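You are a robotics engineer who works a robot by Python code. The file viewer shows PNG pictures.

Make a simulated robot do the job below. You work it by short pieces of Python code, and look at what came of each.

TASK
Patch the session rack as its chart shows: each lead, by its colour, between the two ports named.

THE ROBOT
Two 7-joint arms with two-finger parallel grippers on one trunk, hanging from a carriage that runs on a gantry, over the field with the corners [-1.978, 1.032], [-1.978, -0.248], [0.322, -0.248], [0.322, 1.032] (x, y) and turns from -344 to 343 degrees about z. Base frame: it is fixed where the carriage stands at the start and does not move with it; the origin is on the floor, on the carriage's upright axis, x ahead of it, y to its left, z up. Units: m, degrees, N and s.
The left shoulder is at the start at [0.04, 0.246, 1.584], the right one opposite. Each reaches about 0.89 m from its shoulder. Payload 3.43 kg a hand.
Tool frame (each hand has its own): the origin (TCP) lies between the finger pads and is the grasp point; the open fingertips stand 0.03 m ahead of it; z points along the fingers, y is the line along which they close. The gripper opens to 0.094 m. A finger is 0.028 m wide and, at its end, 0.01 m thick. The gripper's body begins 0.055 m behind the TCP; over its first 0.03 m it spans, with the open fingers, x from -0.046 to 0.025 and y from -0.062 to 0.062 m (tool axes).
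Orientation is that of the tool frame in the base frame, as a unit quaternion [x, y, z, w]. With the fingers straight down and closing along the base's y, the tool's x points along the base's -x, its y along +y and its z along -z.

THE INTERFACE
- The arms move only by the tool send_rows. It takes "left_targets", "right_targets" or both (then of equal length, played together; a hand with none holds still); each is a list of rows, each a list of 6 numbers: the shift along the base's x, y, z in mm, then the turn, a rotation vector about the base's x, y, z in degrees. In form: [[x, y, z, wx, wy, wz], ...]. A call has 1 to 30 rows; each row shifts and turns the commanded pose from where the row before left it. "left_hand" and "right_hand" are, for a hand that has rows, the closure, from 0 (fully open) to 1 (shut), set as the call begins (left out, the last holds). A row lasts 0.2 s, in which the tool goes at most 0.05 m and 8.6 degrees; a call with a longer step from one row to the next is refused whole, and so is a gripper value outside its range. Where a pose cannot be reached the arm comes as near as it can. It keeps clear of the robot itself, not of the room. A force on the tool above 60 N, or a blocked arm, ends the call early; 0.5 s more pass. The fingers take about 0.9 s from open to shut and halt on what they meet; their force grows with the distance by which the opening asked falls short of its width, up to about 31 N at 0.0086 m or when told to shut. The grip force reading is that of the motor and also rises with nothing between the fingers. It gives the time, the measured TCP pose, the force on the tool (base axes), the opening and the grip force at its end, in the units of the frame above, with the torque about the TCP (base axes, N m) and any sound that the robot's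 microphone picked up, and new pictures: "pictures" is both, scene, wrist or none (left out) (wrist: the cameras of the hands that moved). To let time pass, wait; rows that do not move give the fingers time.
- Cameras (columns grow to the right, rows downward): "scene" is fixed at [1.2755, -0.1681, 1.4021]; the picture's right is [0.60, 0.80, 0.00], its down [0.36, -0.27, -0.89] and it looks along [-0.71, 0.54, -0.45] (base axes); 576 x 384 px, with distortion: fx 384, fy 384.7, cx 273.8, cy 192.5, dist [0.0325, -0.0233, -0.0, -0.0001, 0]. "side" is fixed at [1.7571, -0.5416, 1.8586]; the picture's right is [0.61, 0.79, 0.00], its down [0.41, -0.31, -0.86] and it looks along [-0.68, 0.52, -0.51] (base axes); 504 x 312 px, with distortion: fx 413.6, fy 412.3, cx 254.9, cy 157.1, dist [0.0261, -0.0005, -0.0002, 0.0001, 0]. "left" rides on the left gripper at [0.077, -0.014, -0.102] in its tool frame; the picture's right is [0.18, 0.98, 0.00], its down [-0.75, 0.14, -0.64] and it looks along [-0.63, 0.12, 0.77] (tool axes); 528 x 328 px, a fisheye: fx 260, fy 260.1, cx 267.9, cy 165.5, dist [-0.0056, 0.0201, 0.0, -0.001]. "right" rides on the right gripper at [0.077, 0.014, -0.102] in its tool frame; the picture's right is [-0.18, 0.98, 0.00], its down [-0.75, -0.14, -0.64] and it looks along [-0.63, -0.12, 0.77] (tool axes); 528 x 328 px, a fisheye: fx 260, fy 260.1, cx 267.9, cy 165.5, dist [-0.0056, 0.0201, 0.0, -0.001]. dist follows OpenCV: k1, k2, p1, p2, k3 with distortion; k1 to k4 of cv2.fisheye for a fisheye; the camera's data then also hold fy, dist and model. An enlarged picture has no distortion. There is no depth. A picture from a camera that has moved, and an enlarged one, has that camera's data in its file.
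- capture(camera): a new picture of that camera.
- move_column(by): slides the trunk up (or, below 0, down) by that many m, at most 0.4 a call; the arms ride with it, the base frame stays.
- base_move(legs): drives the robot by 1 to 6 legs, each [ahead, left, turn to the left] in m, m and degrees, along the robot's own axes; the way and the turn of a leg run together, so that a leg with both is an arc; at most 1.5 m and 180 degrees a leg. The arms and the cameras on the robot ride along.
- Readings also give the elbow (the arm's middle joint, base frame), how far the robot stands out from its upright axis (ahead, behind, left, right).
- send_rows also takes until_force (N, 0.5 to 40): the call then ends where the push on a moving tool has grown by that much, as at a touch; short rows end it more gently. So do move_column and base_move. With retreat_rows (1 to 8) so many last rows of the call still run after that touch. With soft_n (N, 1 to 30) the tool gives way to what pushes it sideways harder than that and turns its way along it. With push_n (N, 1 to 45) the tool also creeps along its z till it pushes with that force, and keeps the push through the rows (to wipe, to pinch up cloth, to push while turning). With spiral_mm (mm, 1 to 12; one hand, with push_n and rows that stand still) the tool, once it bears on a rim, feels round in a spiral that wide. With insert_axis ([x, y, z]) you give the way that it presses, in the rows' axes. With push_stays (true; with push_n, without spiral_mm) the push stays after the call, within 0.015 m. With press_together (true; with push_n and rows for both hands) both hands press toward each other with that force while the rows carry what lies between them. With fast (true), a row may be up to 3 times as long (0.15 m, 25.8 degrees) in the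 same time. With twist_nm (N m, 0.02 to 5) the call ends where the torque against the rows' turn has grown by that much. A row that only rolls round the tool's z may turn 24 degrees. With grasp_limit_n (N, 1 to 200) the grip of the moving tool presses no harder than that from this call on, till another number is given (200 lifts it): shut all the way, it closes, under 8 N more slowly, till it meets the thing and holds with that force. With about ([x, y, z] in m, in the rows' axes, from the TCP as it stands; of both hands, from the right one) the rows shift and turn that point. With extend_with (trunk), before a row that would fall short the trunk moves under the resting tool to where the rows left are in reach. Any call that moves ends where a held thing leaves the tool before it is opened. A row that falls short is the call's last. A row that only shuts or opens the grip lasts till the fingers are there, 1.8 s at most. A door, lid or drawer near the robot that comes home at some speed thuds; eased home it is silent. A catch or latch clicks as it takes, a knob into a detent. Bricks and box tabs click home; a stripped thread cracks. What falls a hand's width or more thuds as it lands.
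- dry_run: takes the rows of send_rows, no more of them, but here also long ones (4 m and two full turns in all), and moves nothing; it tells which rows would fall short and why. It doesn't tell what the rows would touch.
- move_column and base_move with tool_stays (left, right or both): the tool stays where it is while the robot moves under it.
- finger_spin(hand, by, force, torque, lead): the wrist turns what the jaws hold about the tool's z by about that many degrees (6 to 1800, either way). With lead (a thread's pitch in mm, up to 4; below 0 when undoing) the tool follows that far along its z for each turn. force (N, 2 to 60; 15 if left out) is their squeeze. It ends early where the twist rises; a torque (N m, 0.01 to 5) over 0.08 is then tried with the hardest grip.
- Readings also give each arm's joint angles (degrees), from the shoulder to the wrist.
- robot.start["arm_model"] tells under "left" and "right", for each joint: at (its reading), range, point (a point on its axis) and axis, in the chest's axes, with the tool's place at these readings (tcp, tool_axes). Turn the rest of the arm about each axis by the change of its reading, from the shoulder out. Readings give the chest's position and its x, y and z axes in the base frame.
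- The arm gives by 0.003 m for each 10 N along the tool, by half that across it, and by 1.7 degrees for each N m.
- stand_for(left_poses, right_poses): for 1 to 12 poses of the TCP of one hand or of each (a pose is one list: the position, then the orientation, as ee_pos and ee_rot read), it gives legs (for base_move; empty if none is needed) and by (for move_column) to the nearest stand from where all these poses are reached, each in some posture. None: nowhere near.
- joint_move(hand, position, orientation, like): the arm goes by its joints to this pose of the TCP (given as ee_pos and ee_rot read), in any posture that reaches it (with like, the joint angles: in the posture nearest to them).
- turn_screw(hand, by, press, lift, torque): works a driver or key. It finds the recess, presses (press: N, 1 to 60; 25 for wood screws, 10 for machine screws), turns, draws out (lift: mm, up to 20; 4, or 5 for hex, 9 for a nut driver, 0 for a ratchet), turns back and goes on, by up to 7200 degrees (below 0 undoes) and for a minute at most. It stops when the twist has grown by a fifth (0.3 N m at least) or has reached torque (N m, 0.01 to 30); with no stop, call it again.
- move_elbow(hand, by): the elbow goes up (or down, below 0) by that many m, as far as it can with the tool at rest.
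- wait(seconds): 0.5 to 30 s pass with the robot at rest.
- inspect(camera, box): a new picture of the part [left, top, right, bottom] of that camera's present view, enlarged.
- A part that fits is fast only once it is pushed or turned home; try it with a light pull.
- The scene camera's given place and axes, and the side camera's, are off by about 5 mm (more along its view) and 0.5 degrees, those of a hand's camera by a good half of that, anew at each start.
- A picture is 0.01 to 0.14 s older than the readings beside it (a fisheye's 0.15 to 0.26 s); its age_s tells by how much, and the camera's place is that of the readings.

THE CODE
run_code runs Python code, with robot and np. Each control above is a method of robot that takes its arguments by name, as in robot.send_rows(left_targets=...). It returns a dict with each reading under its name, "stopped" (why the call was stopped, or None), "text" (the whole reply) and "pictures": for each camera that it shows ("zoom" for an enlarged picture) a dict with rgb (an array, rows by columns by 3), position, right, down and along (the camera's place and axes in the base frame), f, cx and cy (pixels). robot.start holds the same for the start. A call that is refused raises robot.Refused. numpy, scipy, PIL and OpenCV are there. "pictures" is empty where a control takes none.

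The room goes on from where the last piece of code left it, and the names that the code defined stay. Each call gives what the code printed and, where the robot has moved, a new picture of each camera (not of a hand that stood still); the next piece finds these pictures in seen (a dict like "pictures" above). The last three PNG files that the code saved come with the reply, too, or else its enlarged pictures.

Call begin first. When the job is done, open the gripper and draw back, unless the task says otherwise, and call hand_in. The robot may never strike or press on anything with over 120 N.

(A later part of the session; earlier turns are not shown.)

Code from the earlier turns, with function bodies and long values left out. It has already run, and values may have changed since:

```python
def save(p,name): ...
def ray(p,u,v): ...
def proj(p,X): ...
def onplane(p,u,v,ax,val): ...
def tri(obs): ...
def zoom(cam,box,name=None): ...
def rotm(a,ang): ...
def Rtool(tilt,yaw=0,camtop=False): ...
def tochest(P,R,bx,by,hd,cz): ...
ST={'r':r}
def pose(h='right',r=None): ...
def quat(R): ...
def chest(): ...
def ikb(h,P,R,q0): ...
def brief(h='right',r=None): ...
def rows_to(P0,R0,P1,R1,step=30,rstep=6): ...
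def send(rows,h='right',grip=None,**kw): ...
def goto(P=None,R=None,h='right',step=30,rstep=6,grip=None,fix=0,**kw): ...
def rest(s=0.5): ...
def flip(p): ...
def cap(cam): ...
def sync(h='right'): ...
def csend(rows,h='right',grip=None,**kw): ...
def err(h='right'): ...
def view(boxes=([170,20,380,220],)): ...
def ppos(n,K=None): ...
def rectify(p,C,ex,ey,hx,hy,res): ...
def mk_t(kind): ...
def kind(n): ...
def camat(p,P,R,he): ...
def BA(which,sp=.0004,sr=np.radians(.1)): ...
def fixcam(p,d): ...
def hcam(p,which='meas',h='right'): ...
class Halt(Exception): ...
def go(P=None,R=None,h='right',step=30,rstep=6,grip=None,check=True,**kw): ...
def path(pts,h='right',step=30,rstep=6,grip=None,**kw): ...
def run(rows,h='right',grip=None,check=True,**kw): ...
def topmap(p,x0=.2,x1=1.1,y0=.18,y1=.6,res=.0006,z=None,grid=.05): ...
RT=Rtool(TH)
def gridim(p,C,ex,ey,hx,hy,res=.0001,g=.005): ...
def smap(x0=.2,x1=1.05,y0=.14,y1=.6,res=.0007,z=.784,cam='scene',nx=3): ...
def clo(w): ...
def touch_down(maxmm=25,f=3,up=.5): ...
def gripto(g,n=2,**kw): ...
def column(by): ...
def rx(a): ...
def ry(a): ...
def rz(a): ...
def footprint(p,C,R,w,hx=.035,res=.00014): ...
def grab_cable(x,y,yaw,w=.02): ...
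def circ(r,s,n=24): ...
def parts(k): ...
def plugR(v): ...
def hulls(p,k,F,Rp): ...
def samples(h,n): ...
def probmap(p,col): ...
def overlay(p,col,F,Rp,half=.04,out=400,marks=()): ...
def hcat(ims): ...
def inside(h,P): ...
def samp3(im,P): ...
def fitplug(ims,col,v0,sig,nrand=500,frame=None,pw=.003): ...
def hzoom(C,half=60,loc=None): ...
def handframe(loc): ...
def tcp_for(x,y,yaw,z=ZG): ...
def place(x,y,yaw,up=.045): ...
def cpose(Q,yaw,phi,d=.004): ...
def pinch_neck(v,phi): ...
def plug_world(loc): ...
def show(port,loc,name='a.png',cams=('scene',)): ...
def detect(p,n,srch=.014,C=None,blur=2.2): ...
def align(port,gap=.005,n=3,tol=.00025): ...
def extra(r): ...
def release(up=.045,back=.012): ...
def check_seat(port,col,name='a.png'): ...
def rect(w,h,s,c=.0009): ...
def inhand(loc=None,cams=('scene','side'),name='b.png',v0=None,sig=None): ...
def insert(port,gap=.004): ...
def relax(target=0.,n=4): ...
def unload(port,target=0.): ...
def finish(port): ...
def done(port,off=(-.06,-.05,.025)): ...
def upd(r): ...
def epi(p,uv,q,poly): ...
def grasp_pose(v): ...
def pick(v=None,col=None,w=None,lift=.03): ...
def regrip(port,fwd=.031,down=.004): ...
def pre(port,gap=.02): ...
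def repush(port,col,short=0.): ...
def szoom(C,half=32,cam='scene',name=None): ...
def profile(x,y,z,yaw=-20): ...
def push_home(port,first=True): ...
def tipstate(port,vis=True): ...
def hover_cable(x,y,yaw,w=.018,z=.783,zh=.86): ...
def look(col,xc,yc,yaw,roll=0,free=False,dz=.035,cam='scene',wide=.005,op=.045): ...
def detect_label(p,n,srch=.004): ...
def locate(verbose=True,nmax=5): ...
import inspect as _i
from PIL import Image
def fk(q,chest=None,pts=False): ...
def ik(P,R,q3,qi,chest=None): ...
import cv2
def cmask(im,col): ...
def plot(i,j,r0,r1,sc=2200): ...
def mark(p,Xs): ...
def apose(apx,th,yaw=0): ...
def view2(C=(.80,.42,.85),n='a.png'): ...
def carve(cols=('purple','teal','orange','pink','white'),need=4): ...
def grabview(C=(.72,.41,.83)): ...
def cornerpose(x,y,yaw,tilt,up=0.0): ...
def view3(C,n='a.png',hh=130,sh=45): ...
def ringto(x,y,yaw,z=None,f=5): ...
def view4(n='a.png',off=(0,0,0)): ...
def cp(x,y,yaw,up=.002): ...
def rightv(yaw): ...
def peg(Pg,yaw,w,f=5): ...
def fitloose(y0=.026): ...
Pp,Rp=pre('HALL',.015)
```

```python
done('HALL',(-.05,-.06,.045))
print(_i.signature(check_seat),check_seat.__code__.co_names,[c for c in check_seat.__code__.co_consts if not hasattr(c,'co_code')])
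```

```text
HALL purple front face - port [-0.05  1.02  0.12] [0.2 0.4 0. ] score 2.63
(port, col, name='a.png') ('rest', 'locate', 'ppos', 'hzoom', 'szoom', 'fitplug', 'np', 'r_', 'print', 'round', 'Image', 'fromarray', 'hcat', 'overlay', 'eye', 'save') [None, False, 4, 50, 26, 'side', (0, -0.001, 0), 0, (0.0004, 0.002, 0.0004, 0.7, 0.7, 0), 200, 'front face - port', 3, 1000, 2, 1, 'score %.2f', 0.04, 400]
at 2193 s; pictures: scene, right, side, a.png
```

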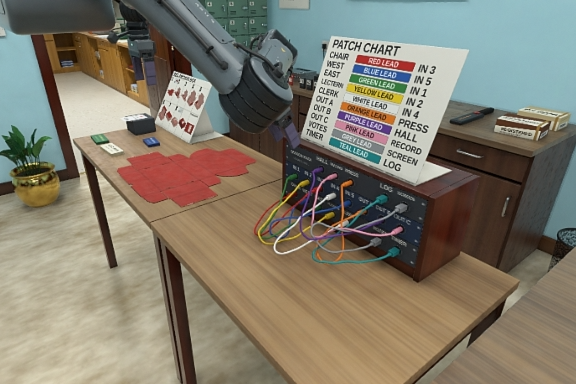

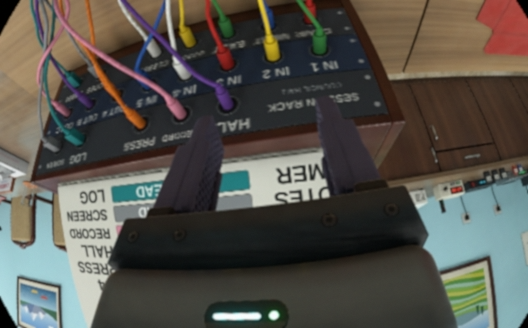

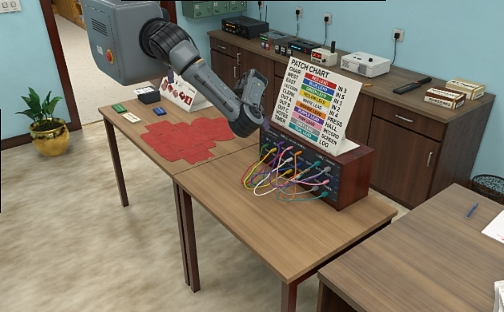

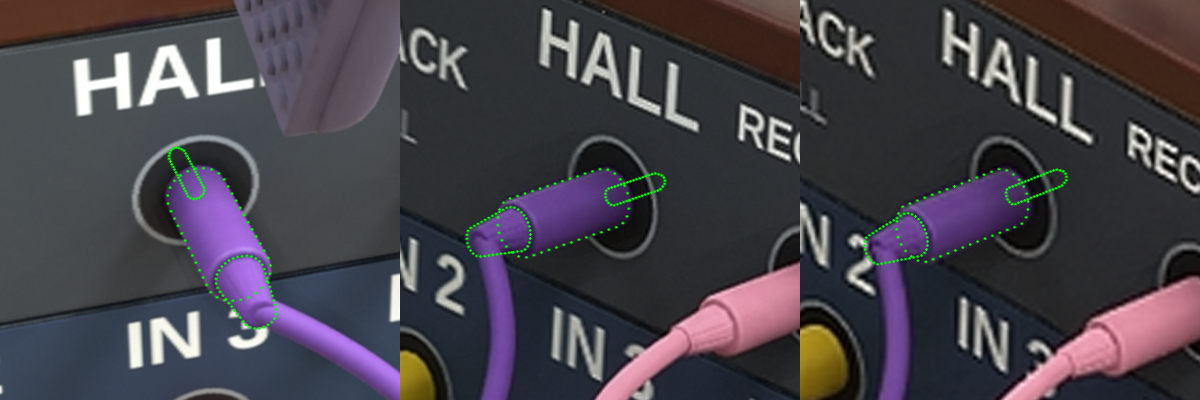

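```python
PATCH=[('CHAIR','red','IN3'),('WEST','blue','IN5'),('EAST','green','IN1'),('LECTERN','yellow','IN2'),('CLERK','white','IN4'),('OUTA','orange','PRESS'),('OUTB','purple','HALL'),('OUTC','pink','RECORD'),('VOTES','grey','SCREEN'),('TIMER','teal','LOG')]
PC={}
for a,c,b in PATCH: PC[a]=c; PC[b]=c
TILES={}
def chk(ports):
    for p in ports:
        try:
            check_seat(p,PC[p],'/tmp/t.png'); TILES[p]=np.array(Image.open('/tmp/t.png'))[:,:800]
        except Exception as e: print(p,'ERR',repr(e))
go([.47,.43,1.04],RT,grip=0.0)
go([.46,.44,1.02],RT)
chk(['CHAIR','WEST','EAST','IN1','IN2','IN3','HALL'])
go([.58,.44,1.05],RT)
chk(['LECTERN','CLERK','IN4','IN5','RECORD','PRESS'])
go([.72,.43,1.06],RT); go([.85,.44,1.05],RT)
chk(['OUTA','OUTB','OUTC','VOTES','TIMER','LOG','SCREEN'])
def mont(ps,n):
    T=[cv2.resize(TILES[p],(480,240),interpolation=cv2.INTER_AREA) for p in ps]
    while len(T)%3: T.append(np.zeros_like(T[0]))
    Image.fromarray(np.vstack([np.hstack(T[i:i+3]) for i in range(0,len(T),3)])).save(n)
mont(['CHAIR','WEST','EAST','IN1','IN2','IN3','HALL'],'a.png'); mont(['LECTERN','CLERK','IN4','IN5','RECORD','PRESS'],'b.png'); mont(['OUTA','OUTB','OUTC','VOTES','TIMER','LOG','SCREEN'],'c.png')
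```

```text
CHAIR red front face - port [-0.29  0.79 -0.21] [-0.2  0.6  0. ] score 2.14
WEST blue front face - port [-0.32  0.95 -0.07] [0.4 1.  0. ] score 2.18
EAST green front face - port [-0.02  0.74  0.22] [0.1 0.9 0. ] score 1.80
IN1 green front face - port [0.   0.33 0.1 ] [-0.6  1.2  0. ] score 2.27
IN2 yellow front face - port [-0.01 -0.02  0.15] [-0.1  0.9  0. ] score 2.90
IN3 red front face - port [-0.12  0.69  0.03] [0.3 0.9 0. ] score 2.49
HALL purple front face - port [0.01 1.07 0.14] [-0.2  0.3  0. ] score 2.38
LECTERN yellow front face - port [0.15 0.13 0.01] [-0.9  0.8  0. ] score 2.64
CLERK white front face - port [-0.05 -0.03  0.  ] [0.  0.5 0. ] score 2.42
IN4 white front face - port [0.11 0.21 0.36] [-0.7  0.8  0. ] score 3.60
IN5 blue front face - port [0.08 1.11 0.17] [-0.3  0.6  0. ] score 2.24
RECORD pink front face - port [0.12 0.12 0.16] [-0.   1.9  0. ] score 3.53
PRESS orange front face - port [0.23 1.12 0.05] [-0.2  0.8  0. ] score 2.93
OUTA orange front face - port [0.34 0.7  0.1 ] [-0.7  0.6  0. ] score 2.59
OUTB purple front face - port [ 0.15  0.85 -0.02] [0.4 0.9 0. ] score 2.42
OUTC pink front face - port [0.29 0.55 0.02] [-0.   0.1  0. ] score 3.62
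VOTES grey front face - port [ 0.27  0.   -0.3 ] [0.7 0.1 0. ] score 3.24
TIMER teal front face - port [ 0.29 -0.13 -0.12] [-0.5  0.6  0. ] score 2.98
LOG teal front face - port [ 0.62  0.17 -0.24] [-0.4  0.3  0. ] score 1.64
SCREEN grey front face - port [ 0.22  0.02 -0.23] [-0.3  0.3  0. ] score 2.56
at 2209 s; pictures: scene, right, side, a.png, b.png, c.png
```

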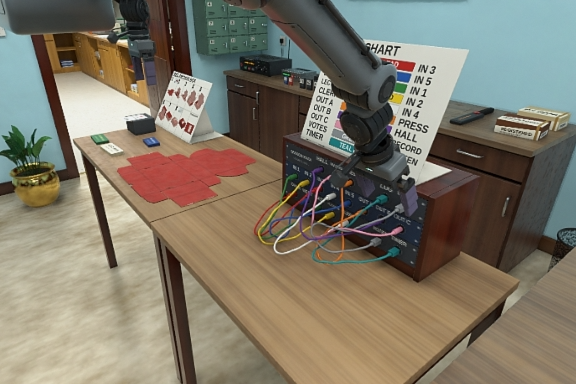

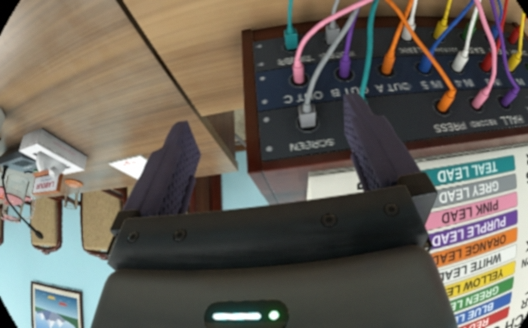

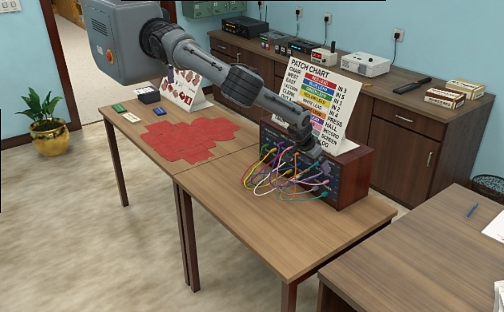

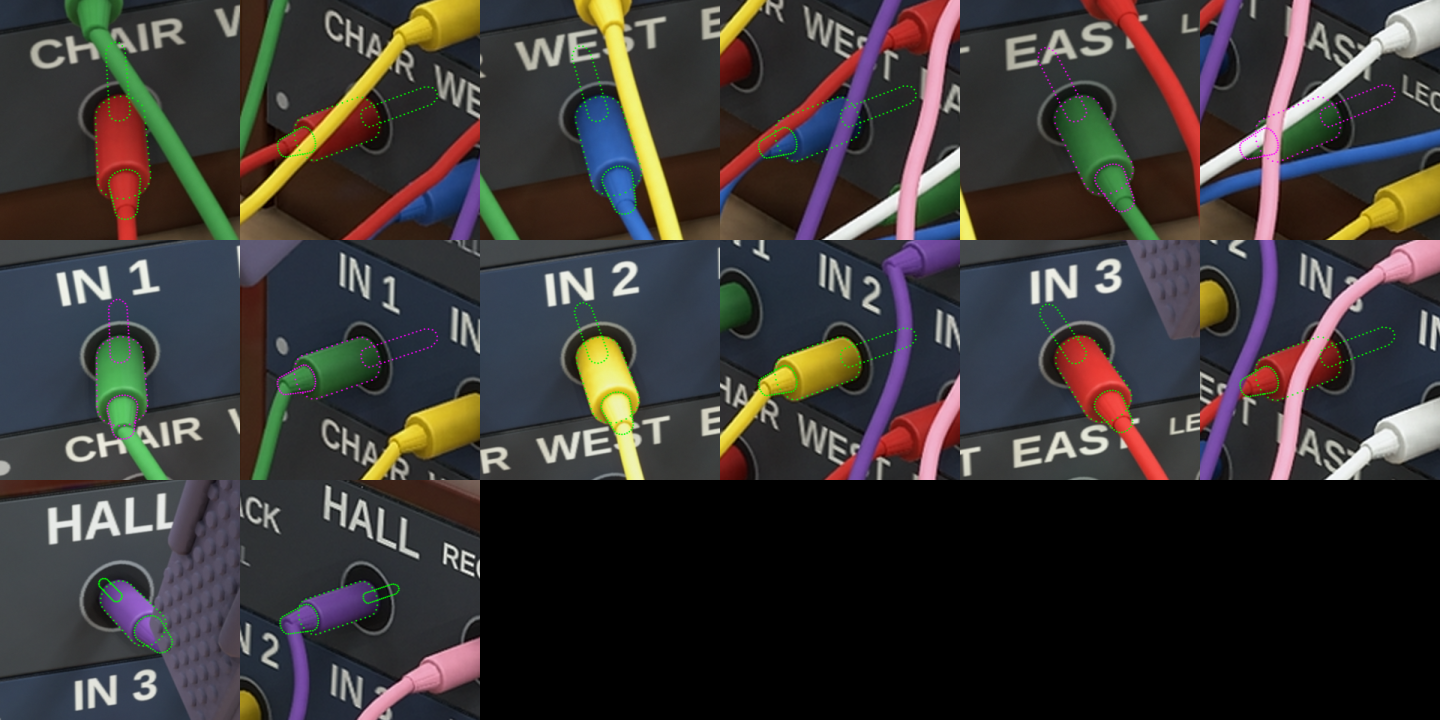

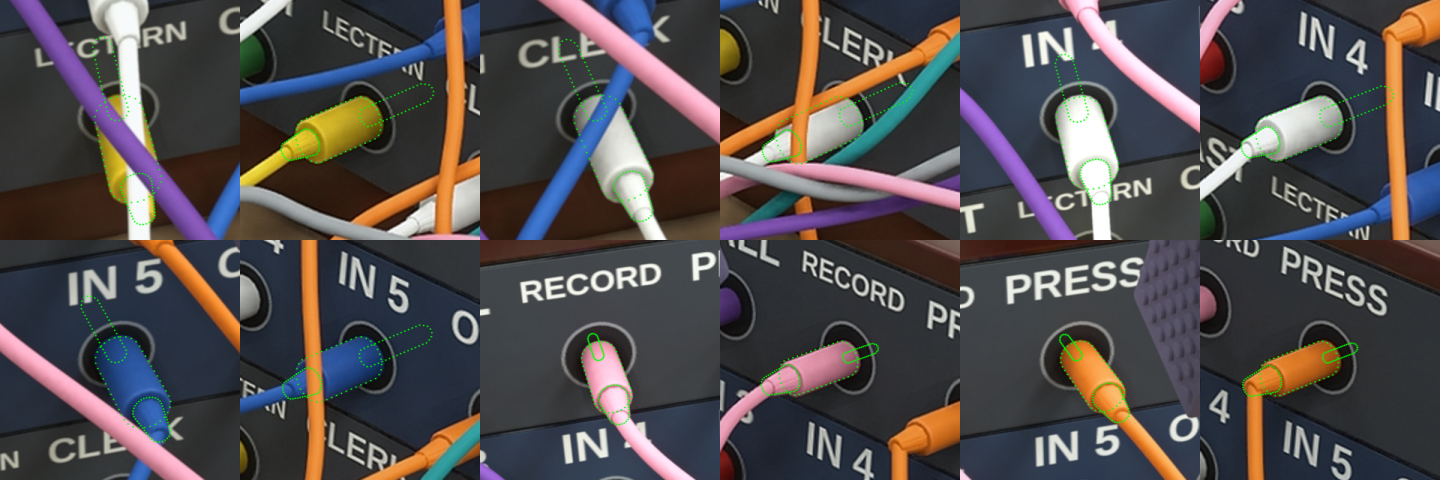

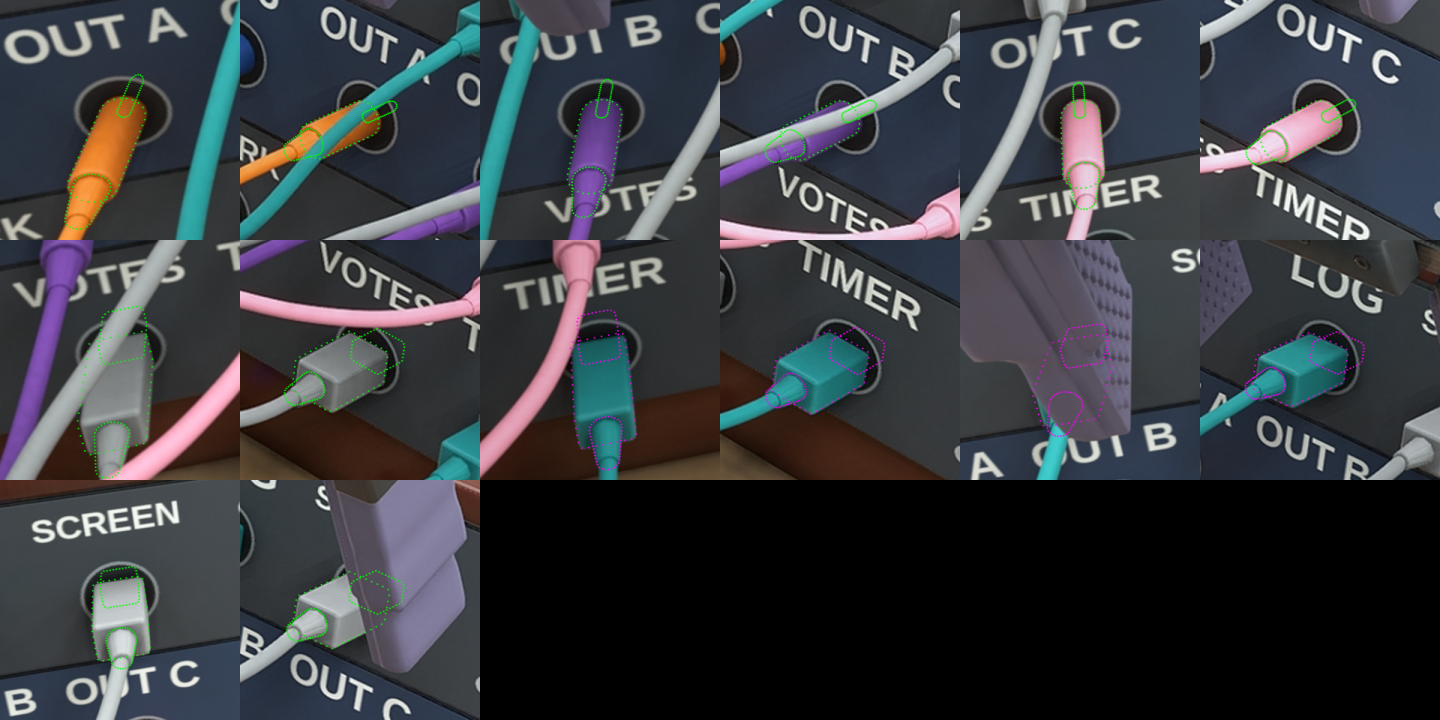

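```python
go([.82,.32,1.10],RT,grip=0.0)
go([.76,.20,1.10],RT)
column(.10)
robot.wait(seconds=8); rest(); brief()
A=szoom(np.array([.62,.63,1.14]),85,'scene'); B=szoom(np.array([.63,.52,.89]),90,'scene')
Image.fromarray(hcat([cv2.resize(A['rgb'],None,fx=1.3,fy=1.3,interpolation=cv2.INTER_CUBIC),cv2.resize(B['rgb'],None,fx=1.5,fy=1.5,interpolation=cv2.INTER_CUBIC)])).save('a.png')
s0=robot.start['pictures']; 
Image.fromarray(np.hstack([s0['scene']['rgb'],robot.capture(camera='scene')['pictures']['scene']['rgb']])).save('b.png')
Image.fromarray(np.hstack([s0['side']['rgb'],robot.capture(camera='side')['pictures']['side']['rgb']])).save('c.png')
```

```text
t 2222.3 pos [0.7611, 0.1989, 1.2021] F [-0.3, -0.2, -0.2] M [0.03, 0.02, -0.03] w 0.094 gf 0.1 q [2.7, 112.4, -86.0, 137.2, 23.8, -23.9, 81.9] elb [0.8825, 0.0426, 1.6999]
at 2222 s; pictures: scene, right, left, side, a.png, b.png, c.png
```

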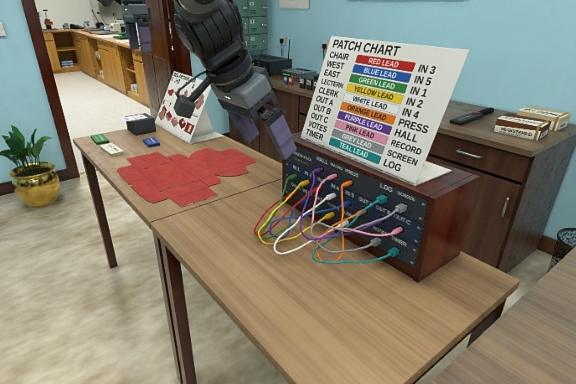

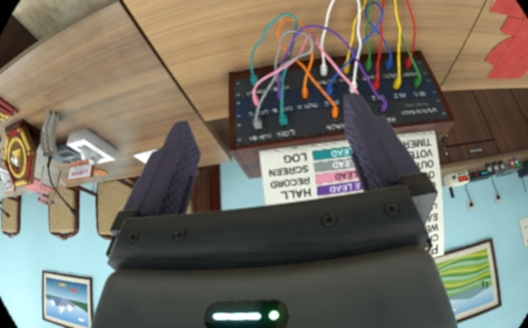

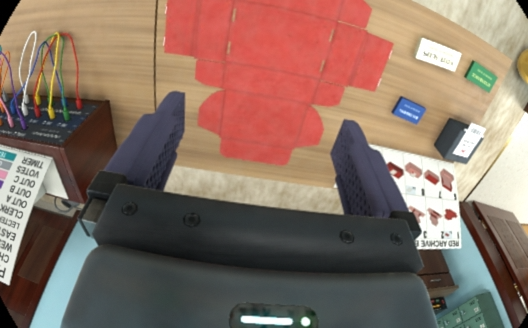

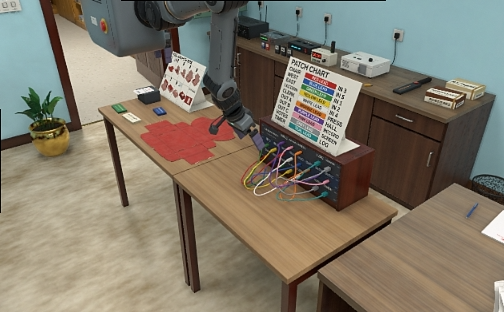

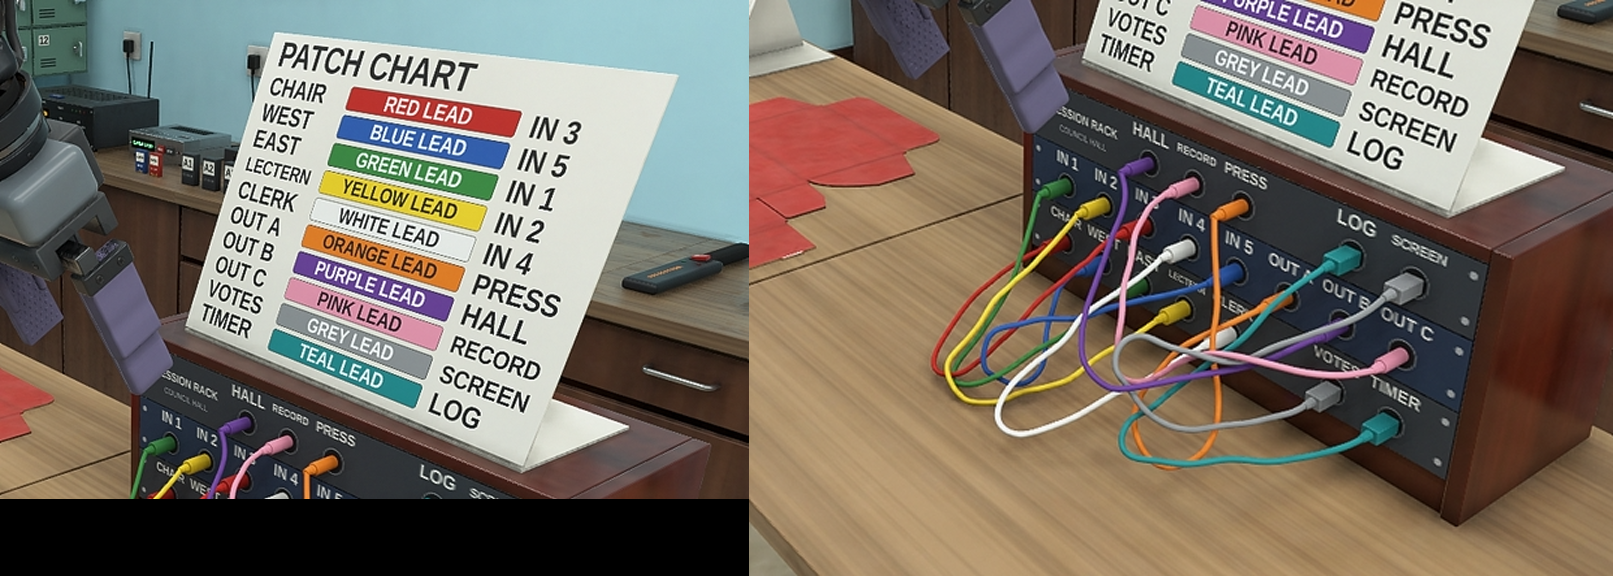

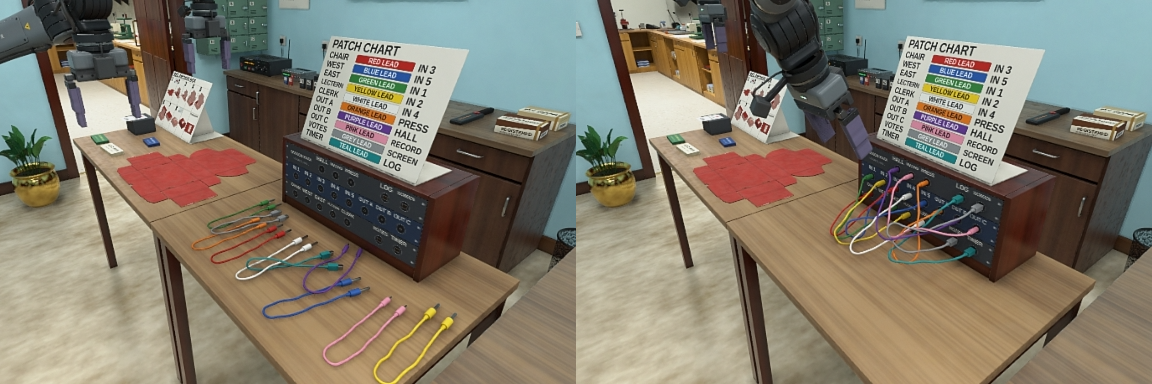

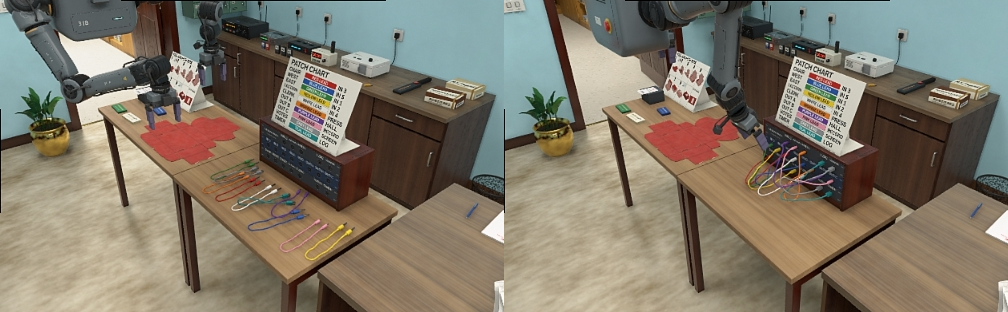

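Request:
hand_in()

```text
Handed in.
```

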